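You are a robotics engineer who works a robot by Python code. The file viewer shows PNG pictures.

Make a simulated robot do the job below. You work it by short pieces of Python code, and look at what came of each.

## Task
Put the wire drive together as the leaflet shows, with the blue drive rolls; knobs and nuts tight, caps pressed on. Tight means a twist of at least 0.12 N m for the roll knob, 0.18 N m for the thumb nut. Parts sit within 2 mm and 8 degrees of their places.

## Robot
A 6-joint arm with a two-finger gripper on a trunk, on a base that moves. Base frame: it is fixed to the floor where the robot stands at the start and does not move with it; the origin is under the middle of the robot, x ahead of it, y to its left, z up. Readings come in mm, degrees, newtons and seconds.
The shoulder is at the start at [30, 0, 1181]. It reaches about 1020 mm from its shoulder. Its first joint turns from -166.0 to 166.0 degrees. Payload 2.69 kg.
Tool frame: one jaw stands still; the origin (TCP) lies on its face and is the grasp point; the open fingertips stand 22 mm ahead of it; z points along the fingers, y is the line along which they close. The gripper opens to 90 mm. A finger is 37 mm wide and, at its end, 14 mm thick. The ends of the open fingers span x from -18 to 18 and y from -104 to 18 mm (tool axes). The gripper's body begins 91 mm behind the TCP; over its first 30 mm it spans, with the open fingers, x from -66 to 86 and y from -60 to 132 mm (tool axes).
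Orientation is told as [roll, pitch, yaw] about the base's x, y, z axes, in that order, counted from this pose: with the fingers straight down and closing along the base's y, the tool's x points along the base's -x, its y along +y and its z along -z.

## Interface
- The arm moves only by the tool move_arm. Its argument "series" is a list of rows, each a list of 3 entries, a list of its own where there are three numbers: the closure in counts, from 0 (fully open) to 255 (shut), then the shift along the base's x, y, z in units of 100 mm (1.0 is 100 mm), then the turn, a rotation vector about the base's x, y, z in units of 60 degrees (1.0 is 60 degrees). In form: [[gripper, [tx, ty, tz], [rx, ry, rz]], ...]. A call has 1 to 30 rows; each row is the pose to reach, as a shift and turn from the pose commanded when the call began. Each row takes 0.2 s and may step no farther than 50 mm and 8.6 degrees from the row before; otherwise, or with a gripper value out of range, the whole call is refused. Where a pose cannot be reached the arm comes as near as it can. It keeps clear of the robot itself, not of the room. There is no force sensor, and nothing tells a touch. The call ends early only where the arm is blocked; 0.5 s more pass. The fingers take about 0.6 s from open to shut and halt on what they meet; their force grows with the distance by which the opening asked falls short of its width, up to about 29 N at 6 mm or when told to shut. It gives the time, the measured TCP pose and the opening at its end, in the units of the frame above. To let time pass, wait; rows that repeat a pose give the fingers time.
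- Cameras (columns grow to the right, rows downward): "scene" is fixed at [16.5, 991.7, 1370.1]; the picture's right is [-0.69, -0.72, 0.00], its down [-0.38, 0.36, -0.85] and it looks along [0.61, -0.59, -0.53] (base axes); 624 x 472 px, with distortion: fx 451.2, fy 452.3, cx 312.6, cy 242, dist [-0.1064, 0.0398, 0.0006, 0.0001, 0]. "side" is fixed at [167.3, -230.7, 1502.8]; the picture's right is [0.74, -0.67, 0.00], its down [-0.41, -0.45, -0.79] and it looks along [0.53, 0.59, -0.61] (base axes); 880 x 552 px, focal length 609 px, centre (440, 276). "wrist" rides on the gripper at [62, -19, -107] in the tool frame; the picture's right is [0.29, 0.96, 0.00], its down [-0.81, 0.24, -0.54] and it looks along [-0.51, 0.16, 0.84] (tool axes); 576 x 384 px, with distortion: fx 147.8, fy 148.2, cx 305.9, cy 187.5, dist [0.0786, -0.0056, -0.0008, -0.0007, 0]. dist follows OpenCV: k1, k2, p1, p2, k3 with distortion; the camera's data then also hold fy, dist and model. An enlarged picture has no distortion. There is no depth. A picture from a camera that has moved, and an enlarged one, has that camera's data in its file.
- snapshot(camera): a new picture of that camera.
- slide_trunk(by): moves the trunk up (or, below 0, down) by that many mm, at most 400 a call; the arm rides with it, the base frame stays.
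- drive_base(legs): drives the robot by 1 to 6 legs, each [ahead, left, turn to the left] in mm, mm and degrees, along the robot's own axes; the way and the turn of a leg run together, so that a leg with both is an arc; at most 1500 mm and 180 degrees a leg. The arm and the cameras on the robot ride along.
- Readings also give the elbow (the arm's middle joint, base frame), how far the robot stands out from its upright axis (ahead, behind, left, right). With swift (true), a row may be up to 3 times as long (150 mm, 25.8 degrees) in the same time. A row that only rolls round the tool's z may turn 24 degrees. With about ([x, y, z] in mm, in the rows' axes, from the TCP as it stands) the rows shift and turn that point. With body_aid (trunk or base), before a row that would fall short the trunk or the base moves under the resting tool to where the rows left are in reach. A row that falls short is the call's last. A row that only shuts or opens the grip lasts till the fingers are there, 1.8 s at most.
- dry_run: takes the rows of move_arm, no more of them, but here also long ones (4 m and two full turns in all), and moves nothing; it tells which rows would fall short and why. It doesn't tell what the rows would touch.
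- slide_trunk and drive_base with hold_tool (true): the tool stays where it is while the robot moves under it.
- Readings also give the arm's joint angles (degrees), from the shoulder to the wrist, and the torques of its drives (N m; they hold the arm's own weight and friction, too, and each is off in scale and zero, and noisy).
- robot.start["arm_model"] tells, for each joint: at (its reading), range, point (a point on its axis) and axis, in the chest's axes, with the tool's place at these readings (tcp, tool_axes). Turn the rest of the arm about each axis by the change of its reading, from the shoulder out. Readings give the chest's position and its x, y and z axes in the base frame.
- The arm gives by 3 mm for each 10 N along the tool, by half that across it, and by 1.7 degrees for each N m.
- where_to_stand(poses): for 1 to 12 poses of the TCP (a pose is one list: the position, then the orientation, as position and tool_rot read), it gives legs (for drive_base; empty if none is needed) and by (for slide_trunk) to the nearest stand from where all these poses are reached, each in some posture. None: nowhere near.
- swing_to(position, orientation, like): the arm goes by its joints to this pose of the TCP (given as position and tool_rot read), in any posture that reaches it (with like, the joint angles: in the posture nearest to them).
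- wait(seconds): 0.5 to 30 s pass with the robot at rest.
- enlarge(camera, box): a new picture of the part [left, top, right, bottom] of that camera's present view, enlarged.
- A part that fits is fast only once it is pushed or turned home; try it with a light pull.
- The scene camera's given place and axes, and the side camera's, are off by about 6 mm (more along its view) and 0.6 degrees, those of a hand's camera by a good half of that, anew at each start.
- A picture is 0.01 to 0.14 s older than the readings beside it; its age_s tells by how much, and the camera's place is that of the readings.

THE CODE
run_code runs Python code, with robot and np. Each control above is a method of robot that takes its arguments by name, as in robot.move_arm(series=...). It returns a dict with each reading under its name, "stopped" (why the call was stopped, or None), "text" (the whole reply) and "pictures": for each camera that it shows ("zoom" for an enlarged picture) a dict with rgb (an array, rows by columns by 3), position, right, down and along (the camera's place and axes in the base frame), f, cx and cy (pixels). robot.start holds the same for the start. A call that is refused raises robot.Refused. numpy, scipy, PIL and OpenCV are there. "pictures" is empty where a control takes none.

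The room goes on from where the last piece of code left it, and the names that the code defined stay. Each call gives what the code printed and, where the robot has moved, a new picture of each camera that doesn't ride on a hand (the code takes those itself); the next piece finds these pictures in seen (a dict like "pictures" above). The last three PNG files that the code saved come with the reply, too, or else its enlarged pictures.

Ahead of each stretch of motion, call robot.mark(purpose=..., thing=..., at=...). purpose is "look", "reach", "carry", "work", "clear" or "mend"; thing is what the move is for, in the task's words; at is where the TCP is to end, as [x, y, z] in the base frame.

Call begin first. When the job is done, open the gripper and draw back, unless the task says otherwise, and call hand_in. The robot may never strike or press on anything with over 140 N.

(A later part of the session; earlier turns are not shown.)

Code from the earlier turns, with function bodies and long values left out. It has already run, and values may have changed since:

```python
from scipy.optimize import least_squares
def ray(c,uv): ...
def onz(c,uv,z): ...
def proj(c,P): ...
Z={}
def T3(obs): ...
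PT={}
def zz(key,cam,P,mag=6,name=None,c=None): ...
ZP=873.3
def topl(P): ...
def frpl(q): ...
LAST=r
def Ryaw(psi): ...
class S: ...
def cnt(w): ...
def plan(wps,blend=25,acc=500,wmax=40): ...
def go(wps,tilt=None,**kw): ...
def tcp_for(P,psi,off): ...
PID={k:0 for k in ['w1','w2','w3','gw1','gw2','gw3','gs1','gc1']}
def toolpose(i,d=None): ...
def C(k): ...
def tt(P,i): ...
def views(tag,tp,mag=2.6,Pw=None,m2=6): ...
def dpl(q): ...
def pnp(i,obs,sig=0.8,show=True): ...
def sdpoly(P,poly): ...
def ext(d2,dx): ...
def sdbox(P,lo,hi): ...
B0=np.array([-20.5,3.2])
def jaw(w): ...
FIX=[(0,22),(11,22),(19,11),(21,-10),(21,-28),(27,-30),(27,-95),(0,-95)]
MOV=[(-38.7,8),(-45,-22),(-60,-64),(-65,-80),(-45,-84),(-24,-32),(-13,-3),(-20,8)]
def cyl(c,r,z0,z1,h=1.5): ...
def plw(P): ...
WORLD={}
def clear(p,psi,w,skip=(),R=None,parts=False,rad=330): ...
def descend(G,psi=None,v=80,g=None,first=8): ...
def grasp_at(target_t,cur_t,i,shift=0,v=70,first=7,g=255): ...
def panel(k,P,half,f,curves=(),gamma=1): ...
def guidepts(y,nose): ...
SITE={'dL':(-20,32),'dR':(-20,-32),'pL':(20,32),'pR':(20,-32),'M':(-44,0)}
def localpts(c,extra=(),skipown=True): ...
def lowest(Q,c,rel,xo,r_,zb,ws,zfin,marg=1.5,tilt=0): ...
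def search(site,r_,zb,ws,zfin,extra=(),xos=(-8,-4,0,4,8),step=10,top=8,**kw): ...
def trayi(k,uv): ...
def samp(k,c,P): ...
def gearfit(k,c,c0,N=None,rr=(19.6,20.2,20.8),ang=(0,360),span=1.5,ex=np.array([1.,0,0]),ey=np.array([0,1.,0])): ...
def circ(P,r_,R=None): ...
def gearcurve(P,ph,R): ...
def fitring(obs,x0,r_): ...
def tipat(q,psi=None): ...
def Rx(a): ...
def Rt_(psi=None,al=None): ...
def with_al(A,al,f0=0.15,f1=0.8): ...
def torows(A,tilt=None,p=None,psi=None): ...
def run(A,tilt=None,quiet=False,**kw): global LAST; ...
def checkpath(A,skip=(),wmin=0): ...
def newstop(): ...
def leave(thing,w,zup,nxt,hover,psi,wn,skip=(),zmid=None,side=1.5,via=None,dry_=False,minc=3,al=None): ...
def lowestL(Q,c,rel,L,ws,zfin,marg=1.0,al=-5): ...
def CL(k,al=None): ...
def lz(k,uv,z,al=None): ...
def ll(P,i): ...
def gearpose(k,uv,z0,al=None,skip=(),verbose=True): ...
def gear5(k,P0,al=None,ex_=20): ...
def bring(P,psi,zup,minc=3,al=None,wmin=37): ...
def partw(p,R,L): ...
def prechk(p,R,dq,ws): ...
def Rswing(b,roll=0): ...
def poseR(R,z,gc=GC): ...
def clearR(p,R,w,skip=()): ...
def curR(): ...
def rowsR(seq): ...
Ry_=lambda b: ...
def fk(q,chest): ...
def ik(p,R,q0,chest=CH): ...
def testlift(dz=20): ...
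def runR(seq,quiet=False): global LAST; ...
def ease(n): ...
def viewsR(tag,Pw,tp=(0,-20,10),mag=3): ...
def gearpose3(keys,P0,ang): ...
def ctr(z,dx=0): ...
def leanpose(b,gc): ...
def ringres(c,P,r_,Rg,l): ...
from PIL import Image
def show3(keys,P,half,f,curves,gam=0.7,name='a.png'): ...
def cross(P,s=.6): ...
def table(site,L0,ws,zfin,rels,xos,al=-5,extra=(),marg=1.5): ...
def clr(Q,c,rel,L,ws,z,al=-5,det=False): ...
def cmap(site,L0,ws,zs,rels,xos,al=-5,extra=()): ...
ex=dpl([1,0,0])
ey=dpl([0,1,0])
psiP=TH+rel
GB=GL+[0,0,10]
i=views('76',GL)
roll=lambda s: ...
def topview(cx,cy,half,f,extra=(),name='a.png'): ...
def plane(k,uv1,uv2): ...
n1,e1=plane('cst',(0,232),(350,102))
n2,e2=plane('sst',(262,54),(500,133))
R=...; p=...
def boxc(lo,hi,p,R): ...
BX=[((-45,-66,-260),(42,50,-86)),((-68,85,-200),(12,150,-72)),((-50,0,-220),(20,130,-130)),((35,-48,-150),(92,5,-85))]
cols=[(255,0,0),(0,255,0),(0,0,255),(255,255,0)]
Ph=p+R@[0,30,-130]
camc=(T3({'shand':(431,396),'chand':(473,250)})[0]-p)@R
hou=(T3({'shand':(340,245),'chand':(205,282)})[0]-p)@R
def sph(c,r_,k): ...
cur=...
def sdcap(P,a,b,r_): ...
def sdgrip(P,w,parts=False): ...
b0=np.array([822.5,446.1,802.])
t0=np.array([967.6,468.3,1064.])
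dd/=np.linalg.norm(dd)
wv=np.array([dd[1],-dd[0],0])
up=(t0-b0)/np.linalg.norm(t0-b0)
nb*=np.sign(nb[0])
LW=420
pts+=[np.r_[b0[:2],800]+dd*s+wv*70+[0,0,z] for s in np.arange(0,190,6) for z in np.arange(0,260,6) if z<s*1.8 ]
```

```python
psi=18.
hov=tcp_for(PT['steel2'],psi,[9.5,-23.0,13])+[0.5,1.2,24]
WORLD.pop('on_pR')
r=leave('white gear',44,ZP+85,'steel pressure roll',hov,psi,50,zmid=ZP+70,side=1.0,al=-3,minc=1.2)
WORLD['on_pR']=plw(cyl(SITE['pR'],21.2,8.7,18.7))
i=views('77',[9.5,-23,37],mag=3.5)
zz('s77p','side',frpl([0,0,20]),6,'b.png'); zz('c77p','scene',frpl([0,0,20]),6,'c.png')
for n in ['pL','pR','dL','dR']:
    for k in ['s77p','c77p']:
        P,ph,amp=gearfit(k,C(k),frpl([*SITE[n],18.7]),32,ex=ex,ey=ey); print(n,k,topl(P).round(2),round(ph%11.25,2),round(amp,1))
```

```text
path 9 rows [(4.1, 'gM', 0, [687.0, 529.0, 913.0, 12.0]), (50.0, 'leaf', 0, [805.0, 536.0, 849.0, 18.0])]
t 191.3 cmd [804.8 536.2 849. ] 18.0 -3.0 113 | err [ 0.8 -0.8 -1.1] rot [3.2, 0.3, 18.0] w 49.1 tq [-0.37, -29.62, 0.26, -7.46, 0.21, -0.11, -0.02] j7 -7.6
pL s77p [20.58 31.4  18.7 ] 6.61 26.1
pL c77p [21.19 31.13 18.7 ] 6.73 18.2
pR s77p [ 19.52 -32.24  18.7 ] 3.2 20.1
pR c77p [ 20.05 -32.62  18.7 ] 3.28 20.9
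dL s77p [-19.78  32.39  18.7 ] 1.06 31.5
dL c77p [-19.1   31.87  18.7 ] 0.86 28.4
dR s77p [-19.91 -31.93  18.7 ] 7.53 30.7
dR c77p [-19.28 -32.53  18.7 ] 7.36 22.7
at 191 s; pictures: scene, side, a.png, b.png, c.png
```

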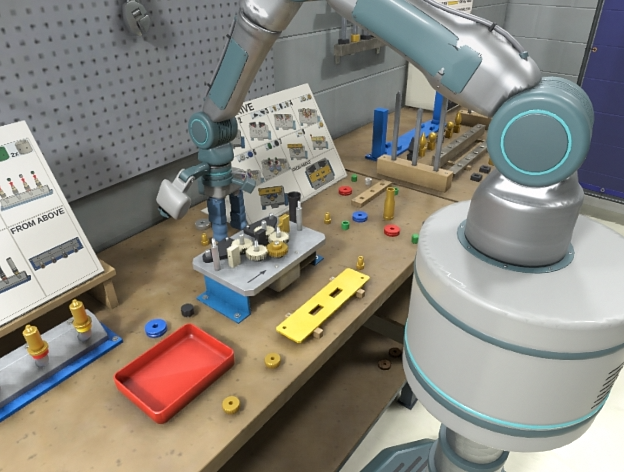

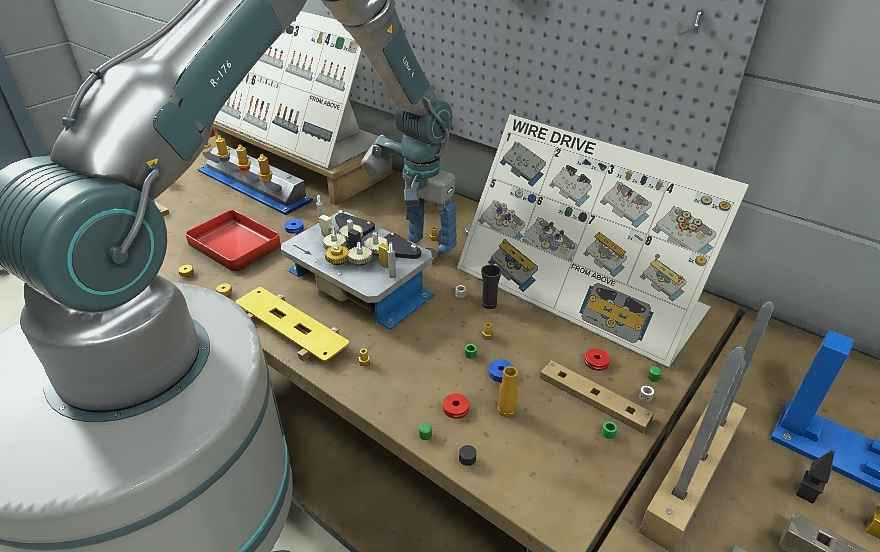

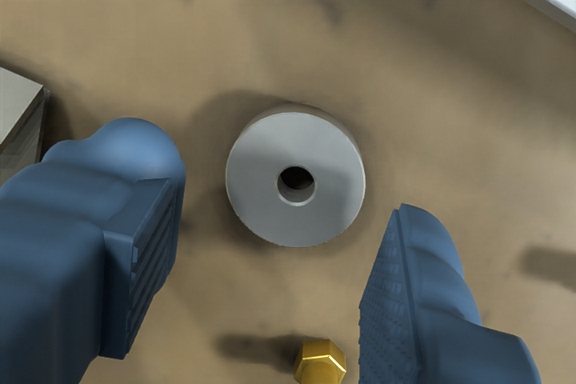

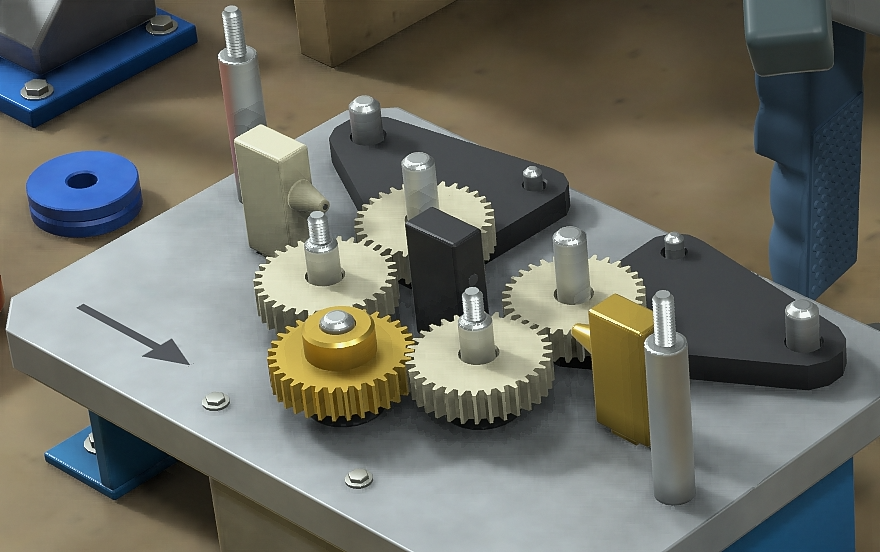

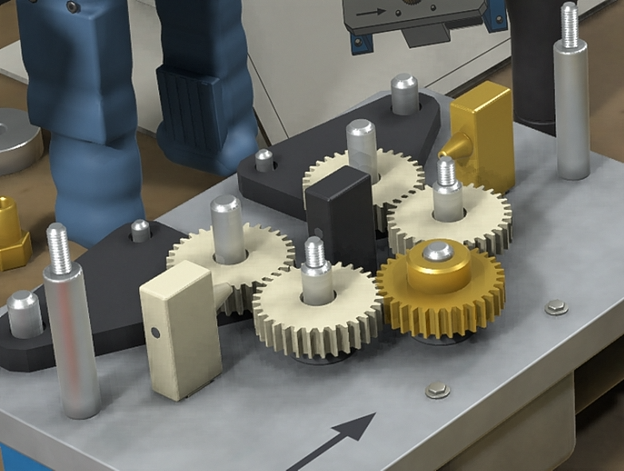

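```python
from scipy.ndimage import map_coordinates, gaussian_filter1d
def sampc(k,c,P):
    uv=proj(c,P); im=Z[k]['rgb'].astype(float)
    return np.stack([map_coordinates(im[...,j],[uv[:,1],uv[:,0]],order=1,mode='nearest') for j in range(3)],1)
def discfit(k,P0,r_,span=1.5,c=None,angs=None,freez=False,show=True):
    c=CL(k) if c is None else c; P=np.array(P0,float); angs=np.arange(0,360,7.5) if angs is None else angs; rr=r_
    for it in range(3):
        D=[]
        for a in np.radians(angs):
            u=np.array([np.cos(a),np.sin(a),0]); rs=np.arange(rr-span,rr+span,.04)
            I=sampc(k,c,P+rs[:,None]*u); d=np.linalg.norm(gaussian_filter1d(I,4,axis=0,order=1),axis=1); m=d.argmax()
            if 2<m<len(rs)-3: D.append(P+u*rs[m]-c['position'])
        D=np.array(D);o=c['position']
        def f(x):
            z=x[2] if freez else P[2]; Q=o+D*((z-o[2])/D[:,2])[:,None]
            return np.linalg.norm(Q[:,:2]-x[:2],axis=1)-(r_ if freez else x[2])
        s=least_squares(f,[P[0],P[1],P[2] if freez else rr],loss='cauchy',f_scale=.1)
        if freez: P=s.x.copy()
        else: P[:2]=s.x[:2]; rr=s.x[2]
        span=max(.7,span*.6)
    if show: print(k,P.round(2),'r',round(rr,2),'n',len(D),'mad',np.median(np.abs(s.fun)).round(3))
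    return P,rr
P0=lz('w77',(296,186),37.); print(P0)
P1,rr=discfit('w77',P0,19.8); P2,r2=discfit('w77',P1,5.4,1.0)
print(tt(PT['steel2'],i),ll(PT['steel2'],i))
def lshow(k,curs,half=90,f=5,name='a.png',al=None):
    p_,R_=toolpose(PID[k]); RL=R_@Rx(S.al if al is None else al).T
    Image.fromarray(panel(k,p_+RL@np.mean(curs[0][0],0),half,f,[(p_+cu@RL.T,co) for cu,co in curs],.8)).save(name)
lshow('w77',[(circ(P1,rr),(255,0,0)),(circ(P2,r2),(0,255,0)),(circ(P1+[0,0,12],20),(0,0,255))])
```

```text
[  8.46950105 -23.82894405  37.        ]
w77 [  8.91 -24.06  37.  ] r 19.45 n 48 mad 0.052
w77 [  8.88 -24.05  37.  ] r 5.22 n 48 mad 0.02
[ 10.67466709 -24.97570038  34.61617865] [ 10.67466709 -23.12980124  35.87586555]
at 191 s; pictures: a.png
```

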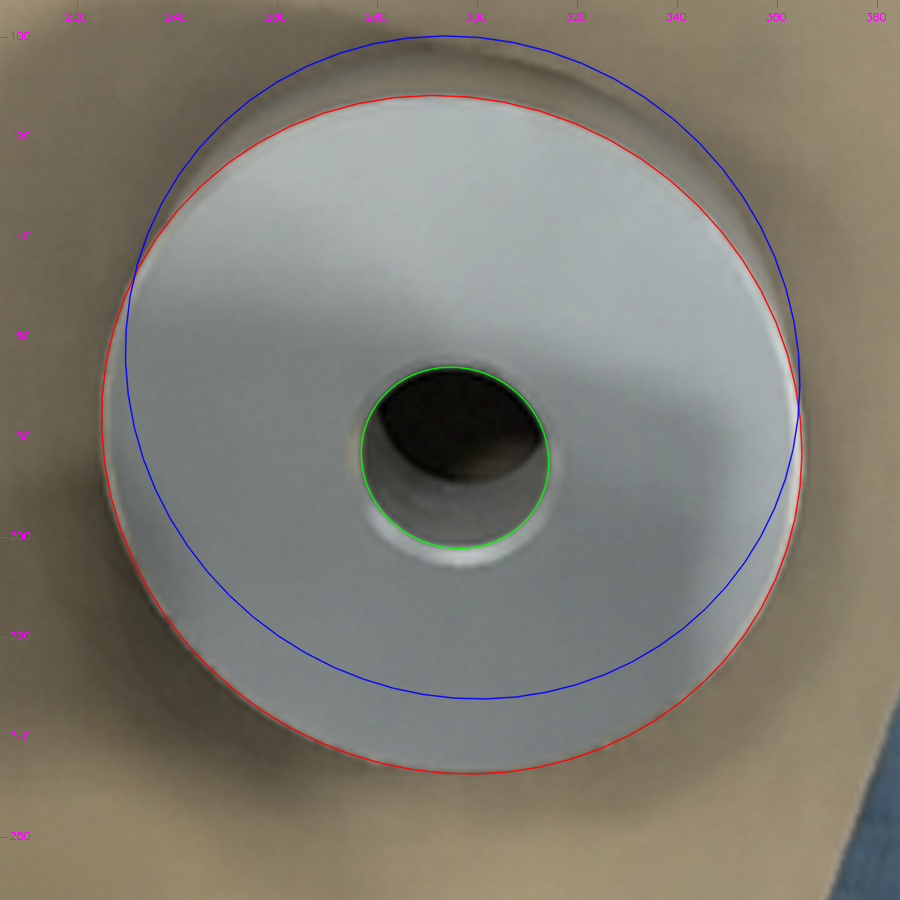

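```python
A=grasp_at([9.6,-22.8,12.8],[9.1,-24.05,36.5],i,shift=3.0,v=60)
robot.mark(purpose='reach',thing='steel pressure roll',at=A[-1,:3].round().tolist())
r=run(A)
ST2=WORLD.pop('steel2')
hovP=tcp_for(frpl([*SITE['pL'],18.7]),psiP,[9.5,-19.0,24.8])
robot.mark(purpose='carry',thing='steel pressure roll',at=hovP.round().tolist())
testlift(20)
i=views('78',[9.5,-19,13],mag=3.2)
P1,rr=discfit('w78',[9.5,-19,12.8],19.4); P2,r2=discfit('w78',P1,5.2,1.0)
```

```text
t 193.6 cmd [806.6 532.3 825.3] 18.0 -3.0 255 | err [ 1.1 -1.9 -0.4] rot [3.3, 0.3, 17.9] w 37.7 tq [-0.5, -30.29, 0.05, -7.44, 0.1, -0.08, 0.0] j7 -8.5
t 194.6 cmd [806.6 532.3 845.3] 18.0 -3.0 255 | err [-1.2 -2.   0.8] rot [3.3, 0.3, 17.9] w 37.7 tq [-0.21, -29.82, 0.13, -7.56, 0.17, -0.03, 0.0] j7 -8.3
w78 [  9.2  -18.98  12.8 ] r 19.41 n 48 mad 0.08
w78 [  9.26 -19.01  12.8 ] r 5.28 n 48 mad 0.028
at 195 s; pictures: scene, side, a.png, b.png, c.png
```

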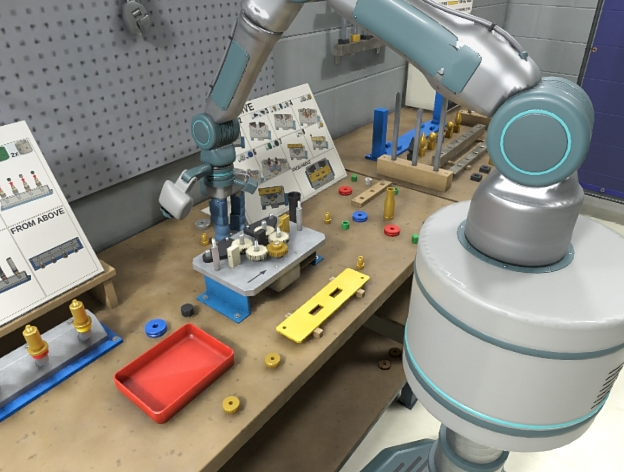

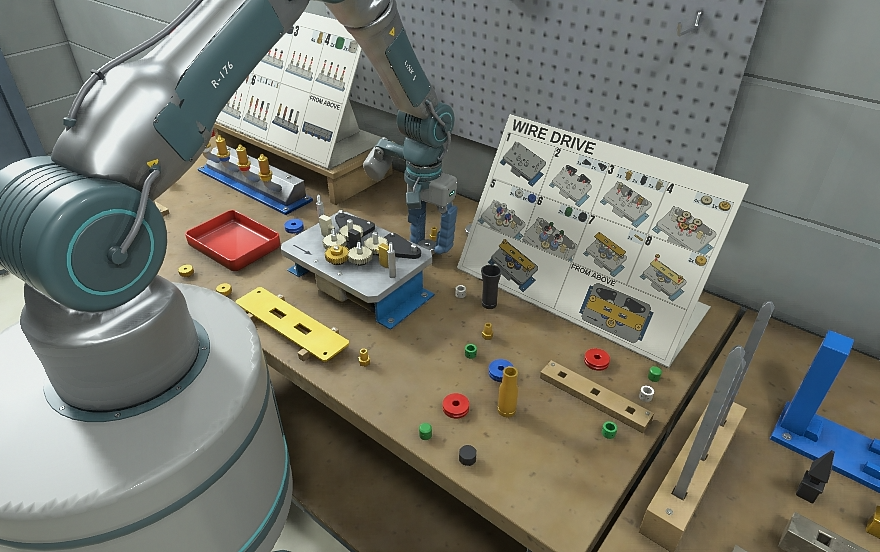

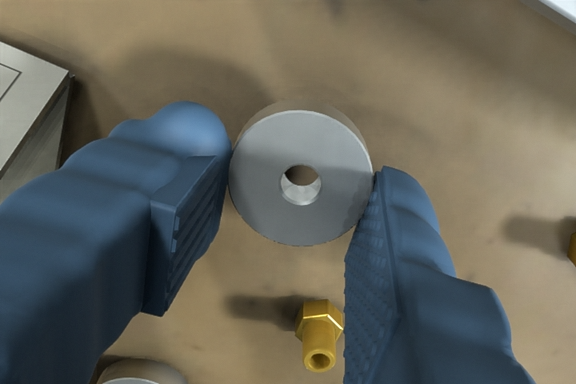

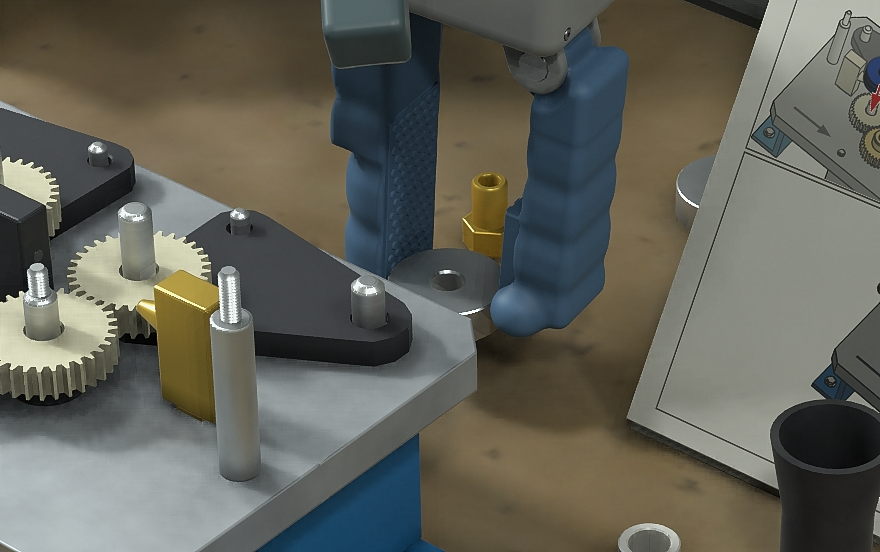

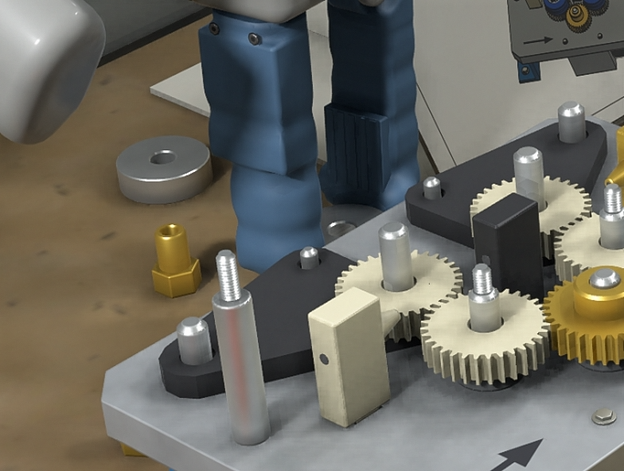

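```python
GL=np.array([9.25,-19.0,12.8]); GB=GL+[0,0,12]
hovP=tcp_for(frpl([*SITE['pL'],45.0]),psiP,GB)+[1.0,-0.5,0]
r=bring(hovP,psiP,ZP+88)
i=views('79',GL,mag=2.6)
P1,rr=discfit('w79',GL,19.4); P2,r2=discfit('w79',P1,5.2,1.0)
```

```text
path 9 rows [(9.6, 'gL', 0, [676.0, 592.0, 945.0, 12.0]), (46.9, 'leaf', 0, [807.0, 532.0, 850.0, 18.0])]
t 196.9 cmd [676.4 592.  944.8] 12.4 -3.0 255 | err [-2.7 -2.2  0.6] rot [3.4, 0.1, 12.6] w 37.7 tq [-0.9, -23.91, 0.07, -7.4, 0.03, -0.12, 0.03] j7 6.7
w79 [  9.27 -18.96  12.8 ] r 19.38 n 48 mad 0.088
w79 [  9.26 -19.11  12.8 ] r 5.26 n 48 mad 0.064
at 197 s; pictures: scene, side, a.png, b.png, c.png
```

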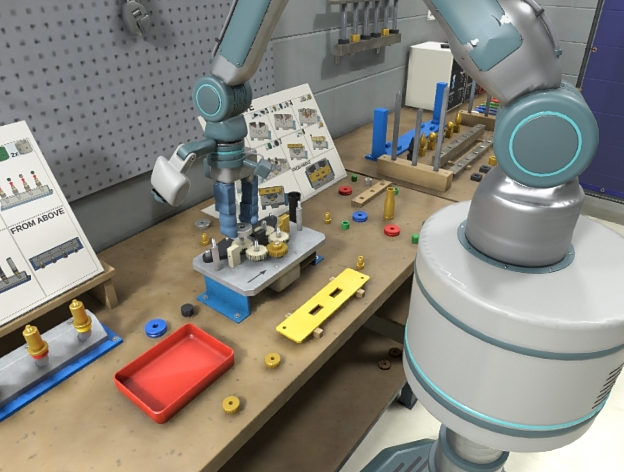

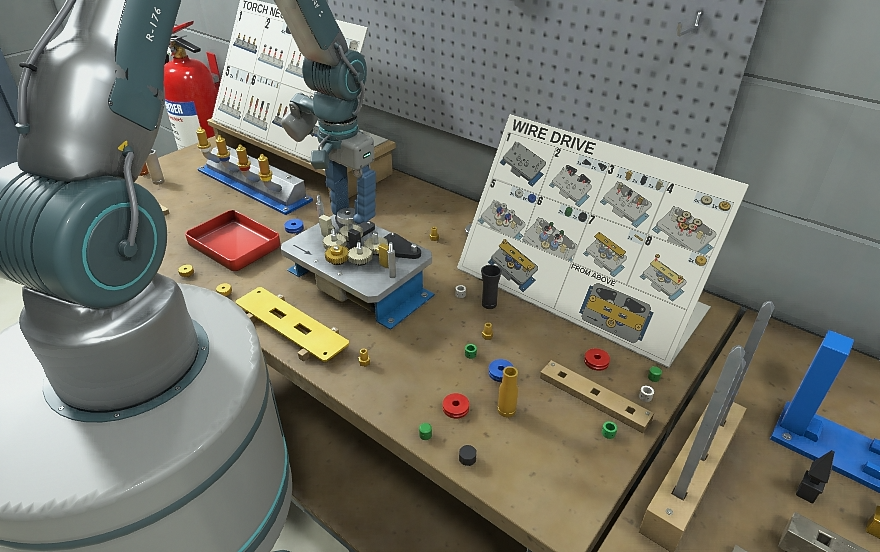

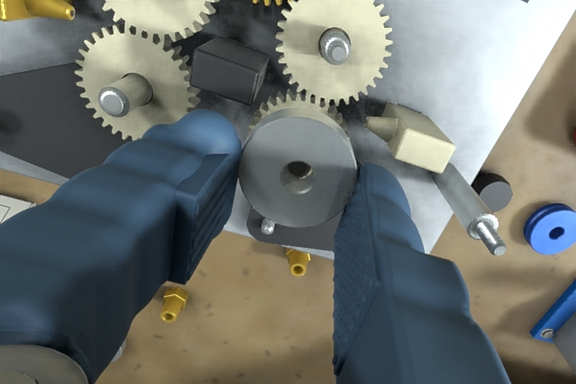

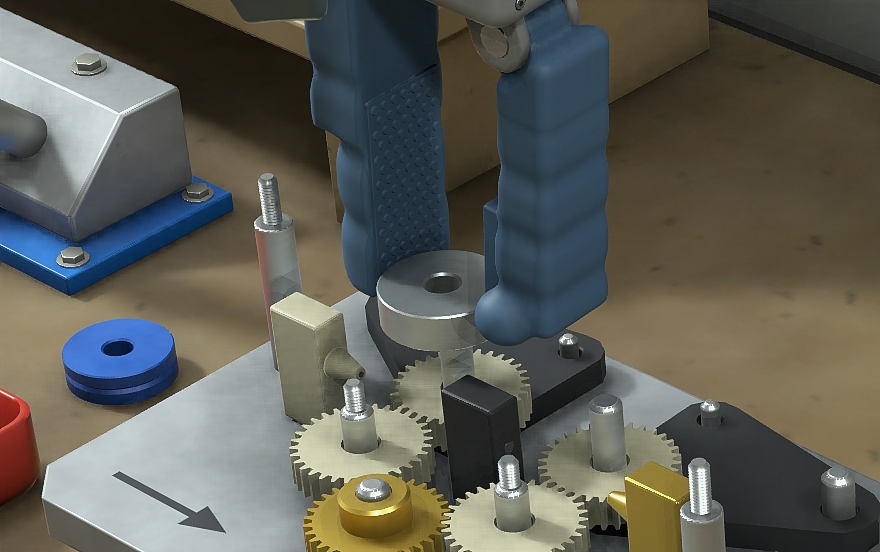

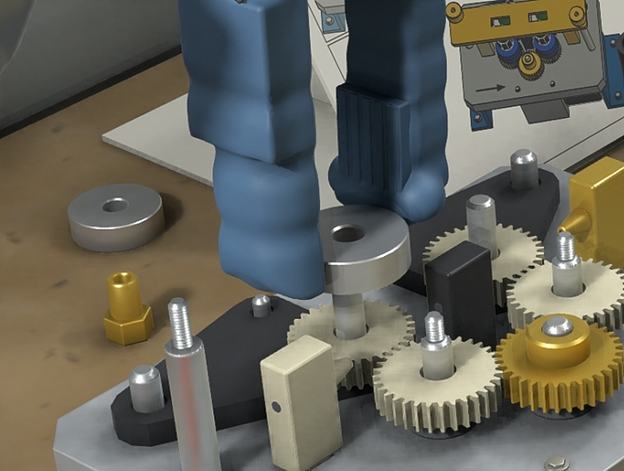

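```python
def bore(tag,uvs,uvc,r_=5.3):
    H=T3({'s'+tag:uvs,'c'+tag:uvc})[0]
    a,_=discfit('s'+tag,H,r_,1.2,c=C('s'+tag),show=False); b,_=discfit('c'+tag,H,r_,1.2,c=C('c'+tag),show=False)
    H2,e=T3({'s'+tag:proj(C('s'+tag),a)[0],'c'+tag:proj(C('c'+tag),b)[0]}); print('bore',topl(H).round(2),topl(H2).round(2),np.round(e,2)); return H2
H=bore('79',(442,283),(347,233.5))
p,R=pnp(i,[('w79','pinR',(111,103)),('w79','shL',(338,50)),('w79','postL',(499,251)),('w79','smL',(267,230)),('s79','C',(369,106))])
print(topl(partw(p,R,GL)), ll(H,i))
```

```text
bore [17.73 31.1  56.87] [17.46 31.12 56.9 ] [0.05 0.05]
pose-cmd [-3.12 -0.52 -1.1 ] [3.32 0.85 0.4 ] res [ 0.6  1.4 -0.1  0.3  1.8 -1.3 -1.2 -0.7 -0.6 -0.4]
[17.85273738 31.36310511 55.77361686] [  9.65669309 -19.20793713  11.6725181 ]
at 197 s; pictures: none, as the robot has not moved
```

```python
prechk(p,R,[2.4,0.3,-(56.4-30.7)],[39,43,45])
G=S.p+dpl([2.1,0.3,-(56.4-47)])
robot.mark(purpose='carry',thing='steel pressure roll',at=np.round(G+[0,0,-16]).tolist())
r=run(descend(G,v=25,first=2.5))
i=views('80',GL)
```

```text
[(39, (2.3, 'on_pL', 0)), (43, (2.3, 'on_pL', 0)), (45, (2.3, 'on_pL', 0))]
t 197.8 cmd [678.4 592.6 935.4] 12.4 -3.0 255 | err [-1.2 -0.9 -0.2] rot [3.4, 0.2, 12.5] w 37.7 tq [0.55, -24.12, 0.13, -8.92, -0.07, -0.58, -0.01] j7 6.5
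at 198 s; pictures: scene, side, a.png, b.png, c.png
```

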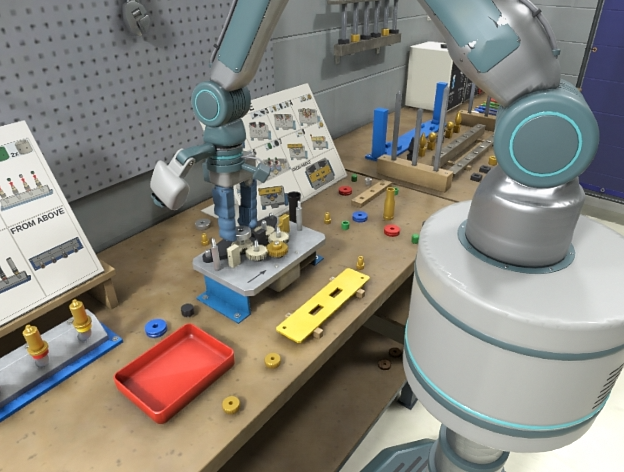

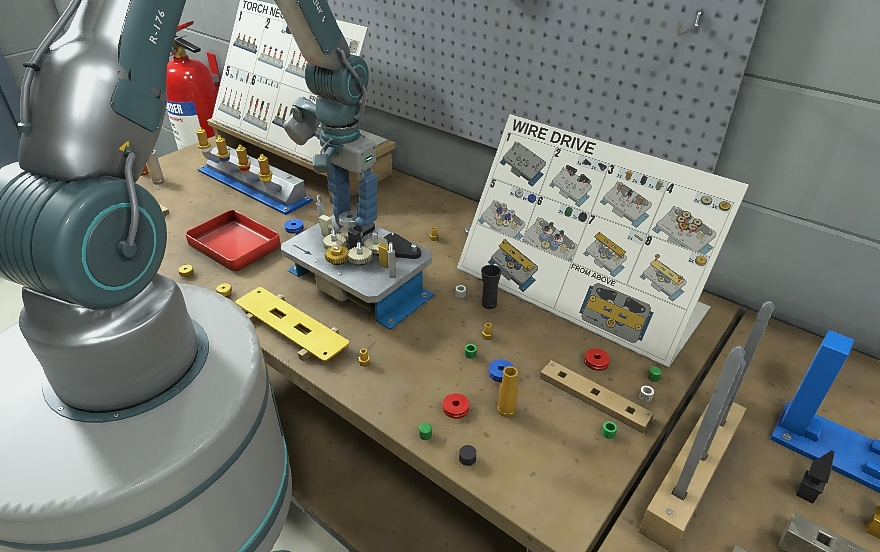

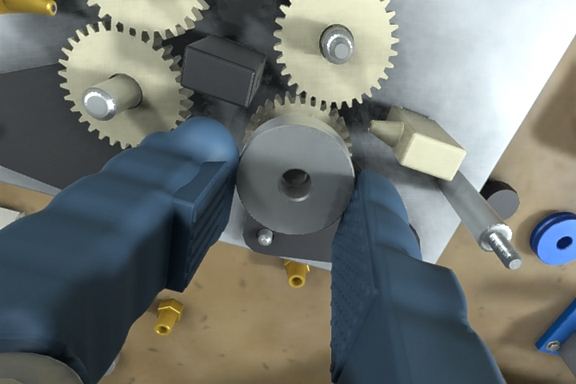

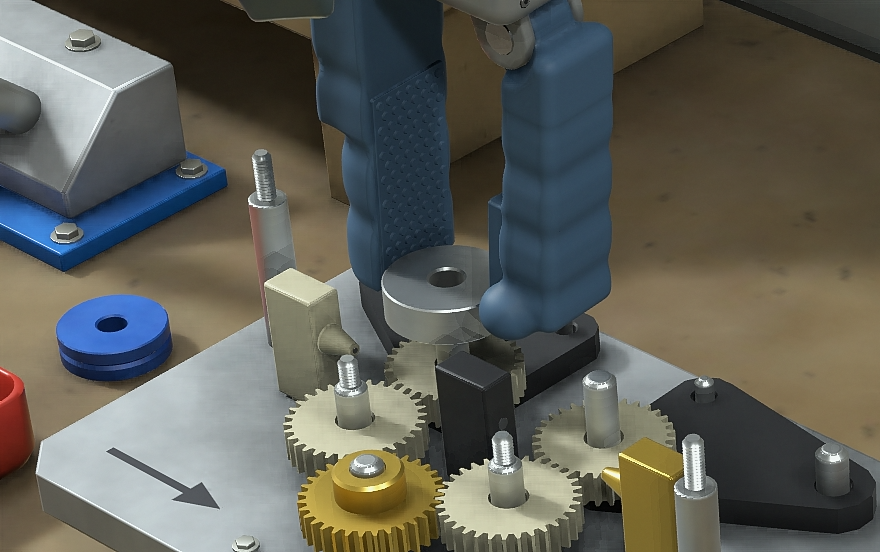

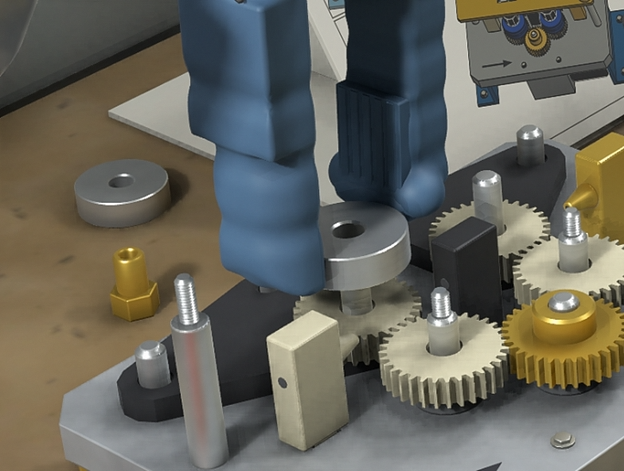

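```python
H=bore('80',(447.5,277),(347.5,229.5))
P1,rr=discfit('w80',GL,19.4); P2,r2=discfit('w80',P1,5.2,1.0)
```

```text
bore [21.46 31.35 48.35] [20.95 31.51 48.11] [0.05 0.05]
w80 [  9.24 -19.2   12.8 ] r 19.23 n 48 mad 0.109
w80 [  9.32 -19.04  12.8 ] r 5.18 n 48 mad 0.046
at 198 s; pictures: none, as the robot has not moved
```

```python
G=S.p+dpl([-0.7,0,-(48.1-30.7)])
r=run(descend(G,v=30,first=3))
i=views('81',GL)
```

```text
t 198.9 cmd [677.7 592.5 918. ] 12.4 -3.0 255 | err [-0.1 -1.7 -0.5] rot [3.2, 0.2, 12.5] w 37.7 tq [-0.5, -22.48, 0.17, -7.51, -0.04, -0.59, -0.02] j7 6.1
at 199 s; pictures: scene, side, a.png, b.png, c.png
```

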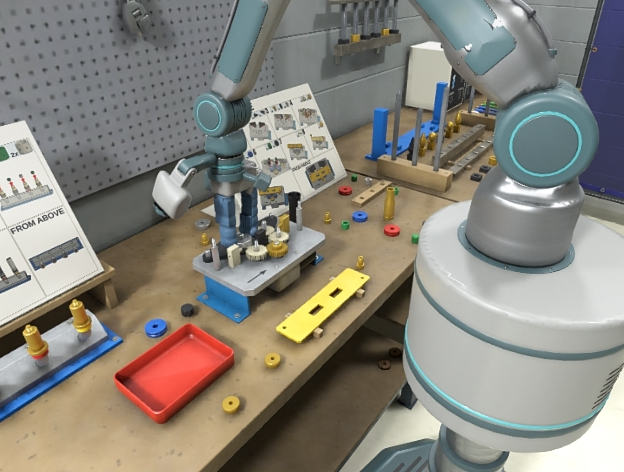

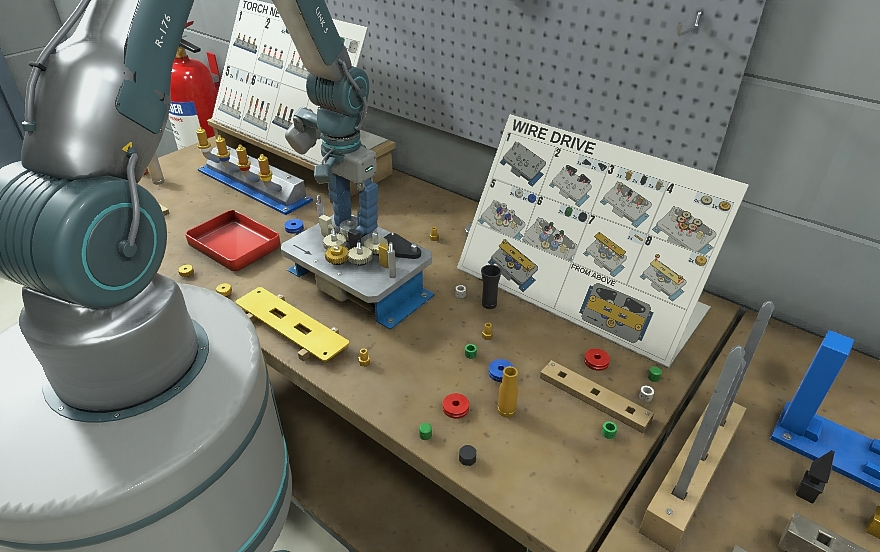

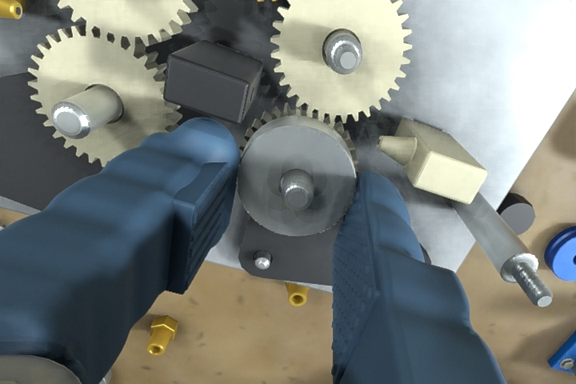

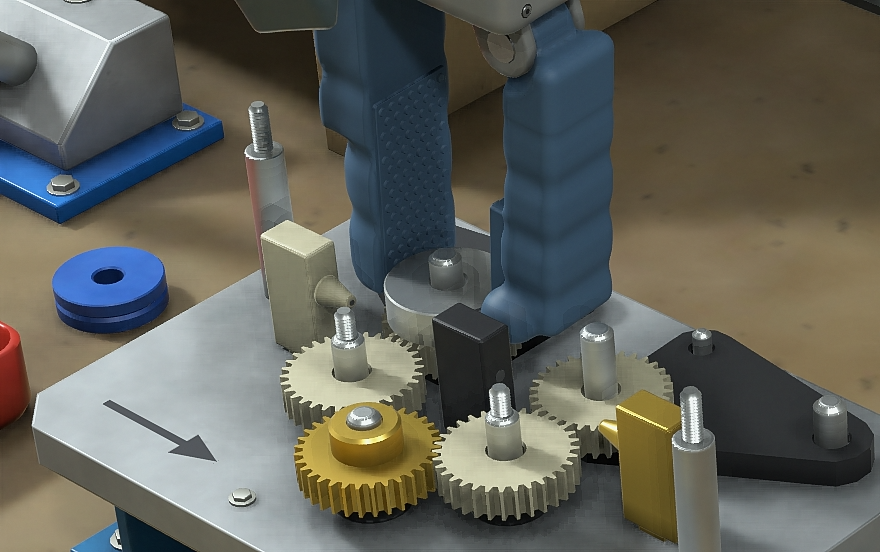

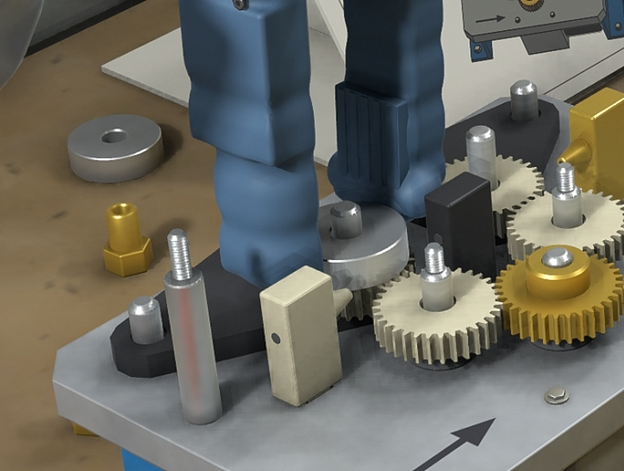

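```python
print(onz(C('c81'),(113.5,136),812))
psi=21.
hov=tcp_for(PT['steel1'],psi,[9.5,-29.0,12.3])+[0.5,1.0,22]; print(hov)
def leave2(thing,w,zup,nxt,wps,skip=(),side=1.0,al=None,minc=3,dry_=False,f=(.3,.8)):
    g=cnt(w) if w is not None else S.g; up=S.p+Ryaw(S.psi)@[0,side,0]; g0=S.g; S.g=g
    wp=[(up+[0,0,5],S.psi,g,50,2.5),([up[0],up[1],zup],S.psi,g,200,30)]+wps
    A=with_al(plan(wp),S.al if al is None else al,*f); ok=checkpath(A,skip); S.g=g0
    if dry_: print(robot.dry_run(series=torows(A[:30]))['text']); return A
    assert ok>minc
    robot.mark(purpose='clear',thing=thing,at=[round(up[0]),round(up[1]),round(zup)])
    if g!=g0: run([np.r_[S.p,S.psi,g]],quiet=True)
    robot.mark(purpose='reach',thing=nxt,at=np.round(wps[-1][0]).tolist())
    return run(A)
wps=[([hov[0]-12,hov[1]+22,hov[2]+30],psi,cnt(54),220,35),(hov,psi,cnt(54),90)]
A=leave2('steel pressure roll',44,ZP+80,'steel pressure roll',wps,al=-1.5,dry_=True,f=(.2,.7))
for a in A: print(a.round(0),clear(a[:3],a[3],90*(1-a[4]/255),R=Rt_(a[3],a[5])))
```

```text
[934.22719566 512.77482208 812.        ]
[932.86348812 543.92901137 846.53651419]
path 10 rows [(4.7, 'armR', 1, [678.0, 593.0, 923.0, 12.0]), (14.4, 'leaf', 0, [933.0, 544.0, 847.0, 21.0])]
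every row is in reach
[678. 593. 927.  12. 130.  -3.] [(5.2, 'gL', 0), (75.5, 'pins', 1)]
[688. 592. 949.  13. 129.  -3.] [(17.4, 'armL', 0), (99, '', 0)]
[728. 588. 939.  14. 124.  -3.] [(30.6, 'on_pL', 0), (99, '', 0)]
[768. 583. 926.  16. 120.  -2.] [(28.9, 'armL', 0), (99, '', 0)]
[809. 579. 913.  17. 115.  -2.] [(61.4, 'leaf', 1), (99, '', 0)]
[850. 574. 900.  18. 110.  -2.] [(41.1, 'leaf', 1), (67.8, 'leaf', 0)]
[890. 569. 886.  20. 106.  -2.] [(37.6, 'leaf', 1), (49.0, 'leaf', 0)]
[919. 560. 870.  21. 103.  -2.] [(33.2, 'leaf', 1), (31.7, 'leaf', 0)]
[930. 549. 854.  21. 102.  -2.] [(24.8, 'steel1', 2), (18.6, 'leaf', 0)]
[933. 544. 847.  21. 102.  -2.] [(16.1, 'steel1', 0), (14.4, 'leaf', 0)]
at 199 s; pictures: scene, side
```

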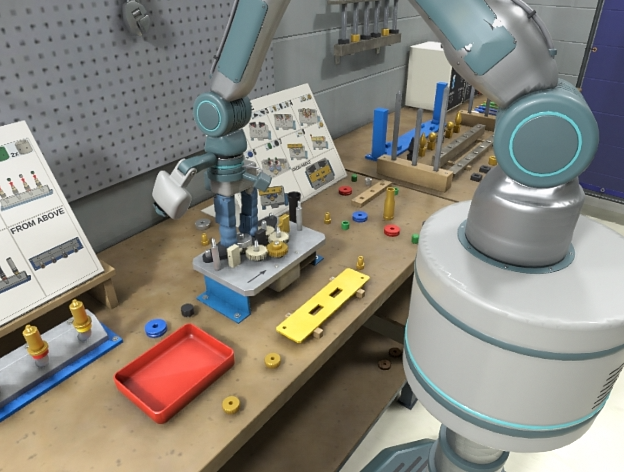

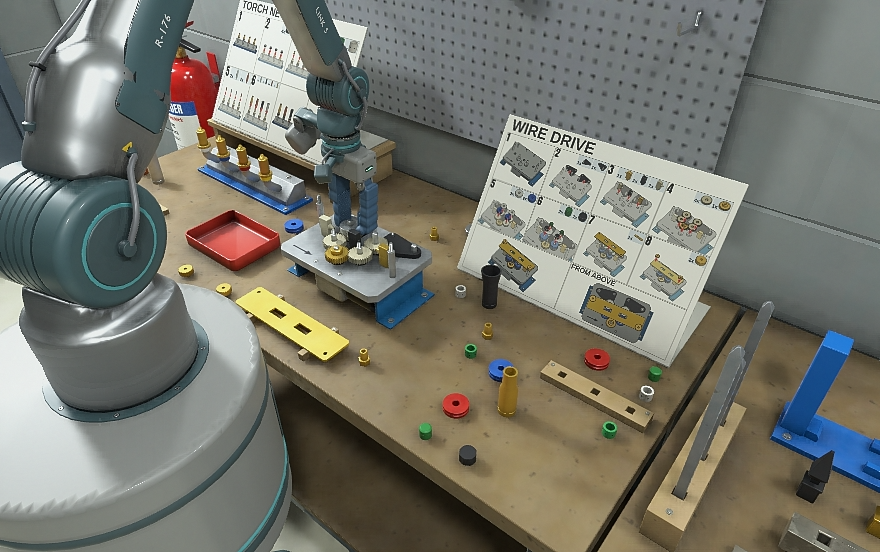

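```python
r=leave2('steel pressure roll',44,ZP+80,'steel pressure roll',wps,al=-1.5,f=(.2,.7))
WORLD['on_rpL']=roll('pL')
print(r['joint angles'])
i=views('82',[9.5,-29,34],mag=2.6,Pw=S.p+[0,-20,100],m2=3)
P0=lz('w82',(290,186),34.3); print(P0)
```

```text
path 10 rows [(4.7, 'armR', 1, [678.0, 593.0, 923.0, 12.0]), (14.4, 'leaf', 0, [933.0, 544.0, 847.0, 21.0])]
t 202.4 cmd [932.9 543.9 846.5] 21.0 -1.5 102 | err [-1.1 -2.2 -1.7] rot [1.6, 0.1, 20.8] w 53.5 tq [-0.56, -34.25, 0.07, -9.91, 0.06, -0.11, 0.03] j7 -8.4
[-13.8, 70.8, 0.0, 55.4, 1.9, 53.8, -8.4]
[  7.19648436 -28.92330192  34.3       ]
at 202 s; pictures: scene, side, a.png, b.png, c.png
```

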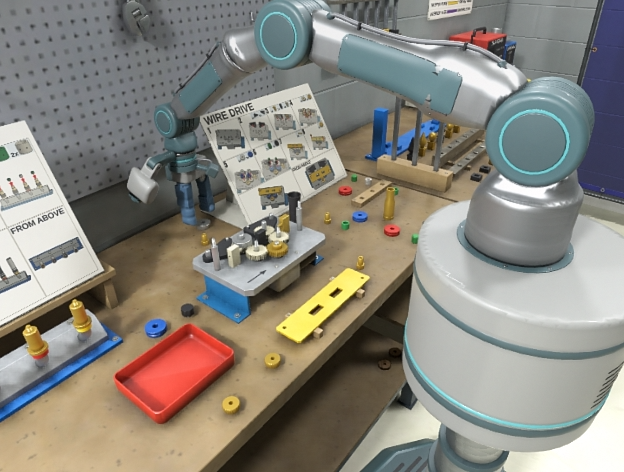

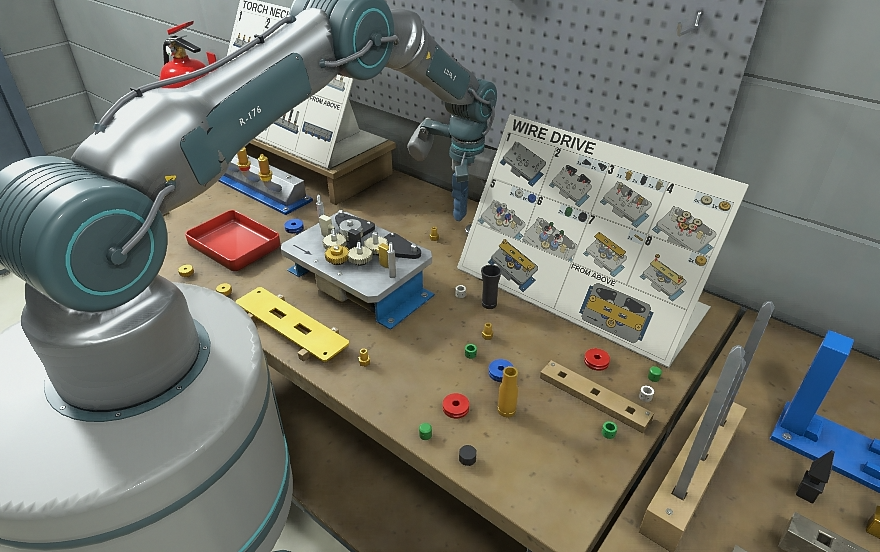

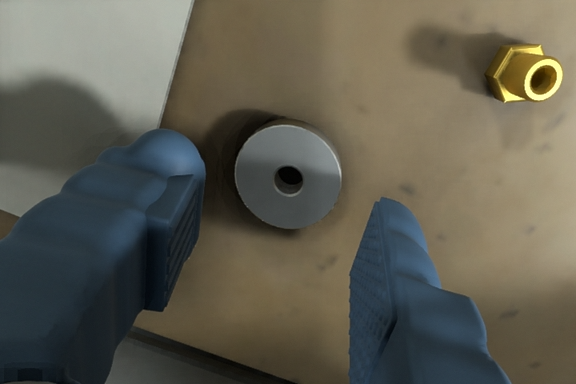

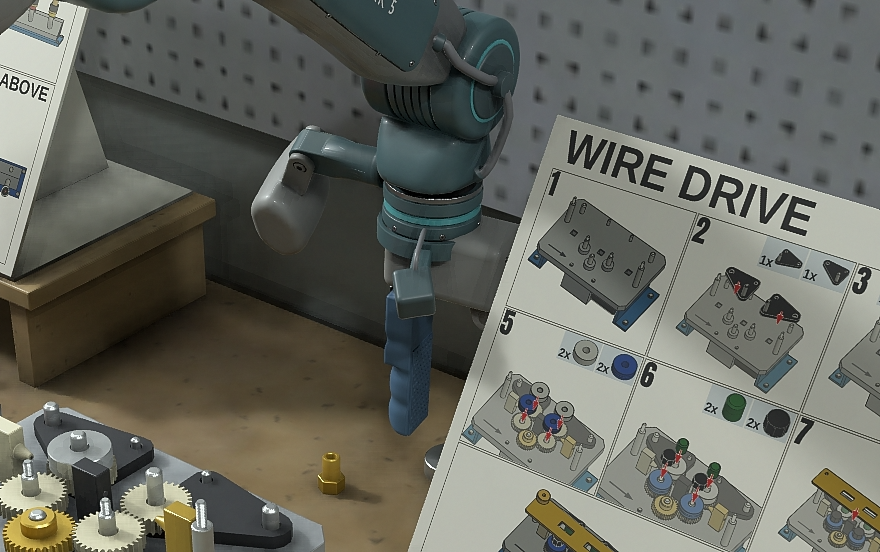

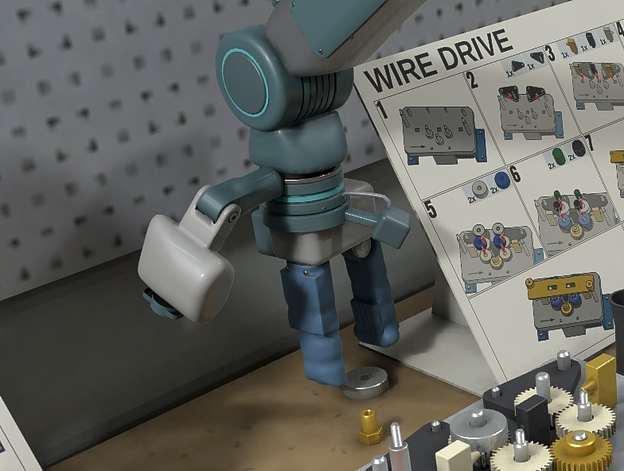

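```python
P0=lz('w82',(289,181),33.3)
P1,rr=discfit('w82',P0,19.4); P2,r2=discfit('w82',P1,5.2,1.0)
P3,_=discfit('w82',P1,19.4,freez=True)
print('foot plate edge',[lz('w82',uv,33.3+8).round(1) for uv in [(194,0),(160,128)]])
zz('c82b','scene',PT['steel1']+[0,10,20],6,'c.png'); PID['c82b']=i
p,R=toolpose(i); print(p-S.p)
```

```text
w82 [  9.54 -30.05  33.3 ] r 19.31 n 48 mad 0.04
w82 [  9.62 -29.99  33.3 ] r 5.19 n 48 mad 0.04
w82 [  9.31 -30.07  33.92] r 19.4 n 48 mad 0.041
foot plate edge [array([ 53.8, -69.7,  41.3]), array([ 12.4, -77.9,  41.3])]
[-1.06348812 -2.22901137 -1.73651419]
at 202 s; pictures: c.png
```

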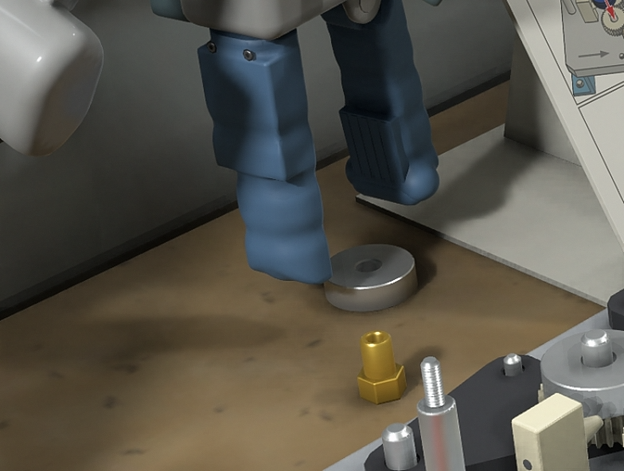

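```python
A=grasp_at([9.7,-26.0,12.2],[9.45,-30.05,33.6],i,shift=4.3,v=55)
print(checkpath(A[:-1],skip=('steel1',)))
robot.mark(purpose='reach',thing='steel pressure roll',at=A[-1,:3].round().tolist())
r=run(A)
ST1=WORLD.pop('steel1')
hovP=tcp_for(frpl([*SITE['pR'],18.7]),psiP,[9.5,-19.0,24.2])
robot.mark(purpose='carry',thing='steel pressure roll',at=hovP.round().tolist())
w0=LAST['width']; r=go([(S.p+[-3,8,18],S.psi,S.g,50)]); print(w0,r['width'])
i=views('83',[9.5,-19,12],mag=3.2)
P1,rr=discfit('w83',[9.5,-19.3,12.2],19.4); P2,r2=discfit('w83',P1,5.2,1.0)
```

```text
path 4 rows [(4.2, 'leaf', 2, [936.0, 536.0, 825.0, 21.0]), (3.9, 'leaf', 2, [936.0, 536.0, 825.0, 21.0])]
3.9
t 204.9 cmd [936.1 536.2 825.1] 21.0 -1.5 255 | err [-1.2 -1.9 -0.9] rot [1.8, -0.2, 20.8] w 37.5 tq [-0.18, -34.46, 0.05, -10.55, 0.07, 0.02, 0.03] j7 -9.3
t 205.9 cmd [933.1 544.2 843.1] 21.0 -1.5 255 | err [-1.  -2.6  0.5] rot [1.6, -0.2, 20.8] w 37.5 tq [-0.32, -34.51, 0.12, -10.28, 0.21, -0.07, -0.04] j7 -8.7
37.5 37.5
w83 [  8.72 -19.45  12.2 ] r 19.45 n 48 mad 0.055
w83 [  8.82 -19.45  12.2 ] r 5.28 n 48 mad 0.025
at 206 s; pictures: scene, side, a.png, b.png, c.png
```

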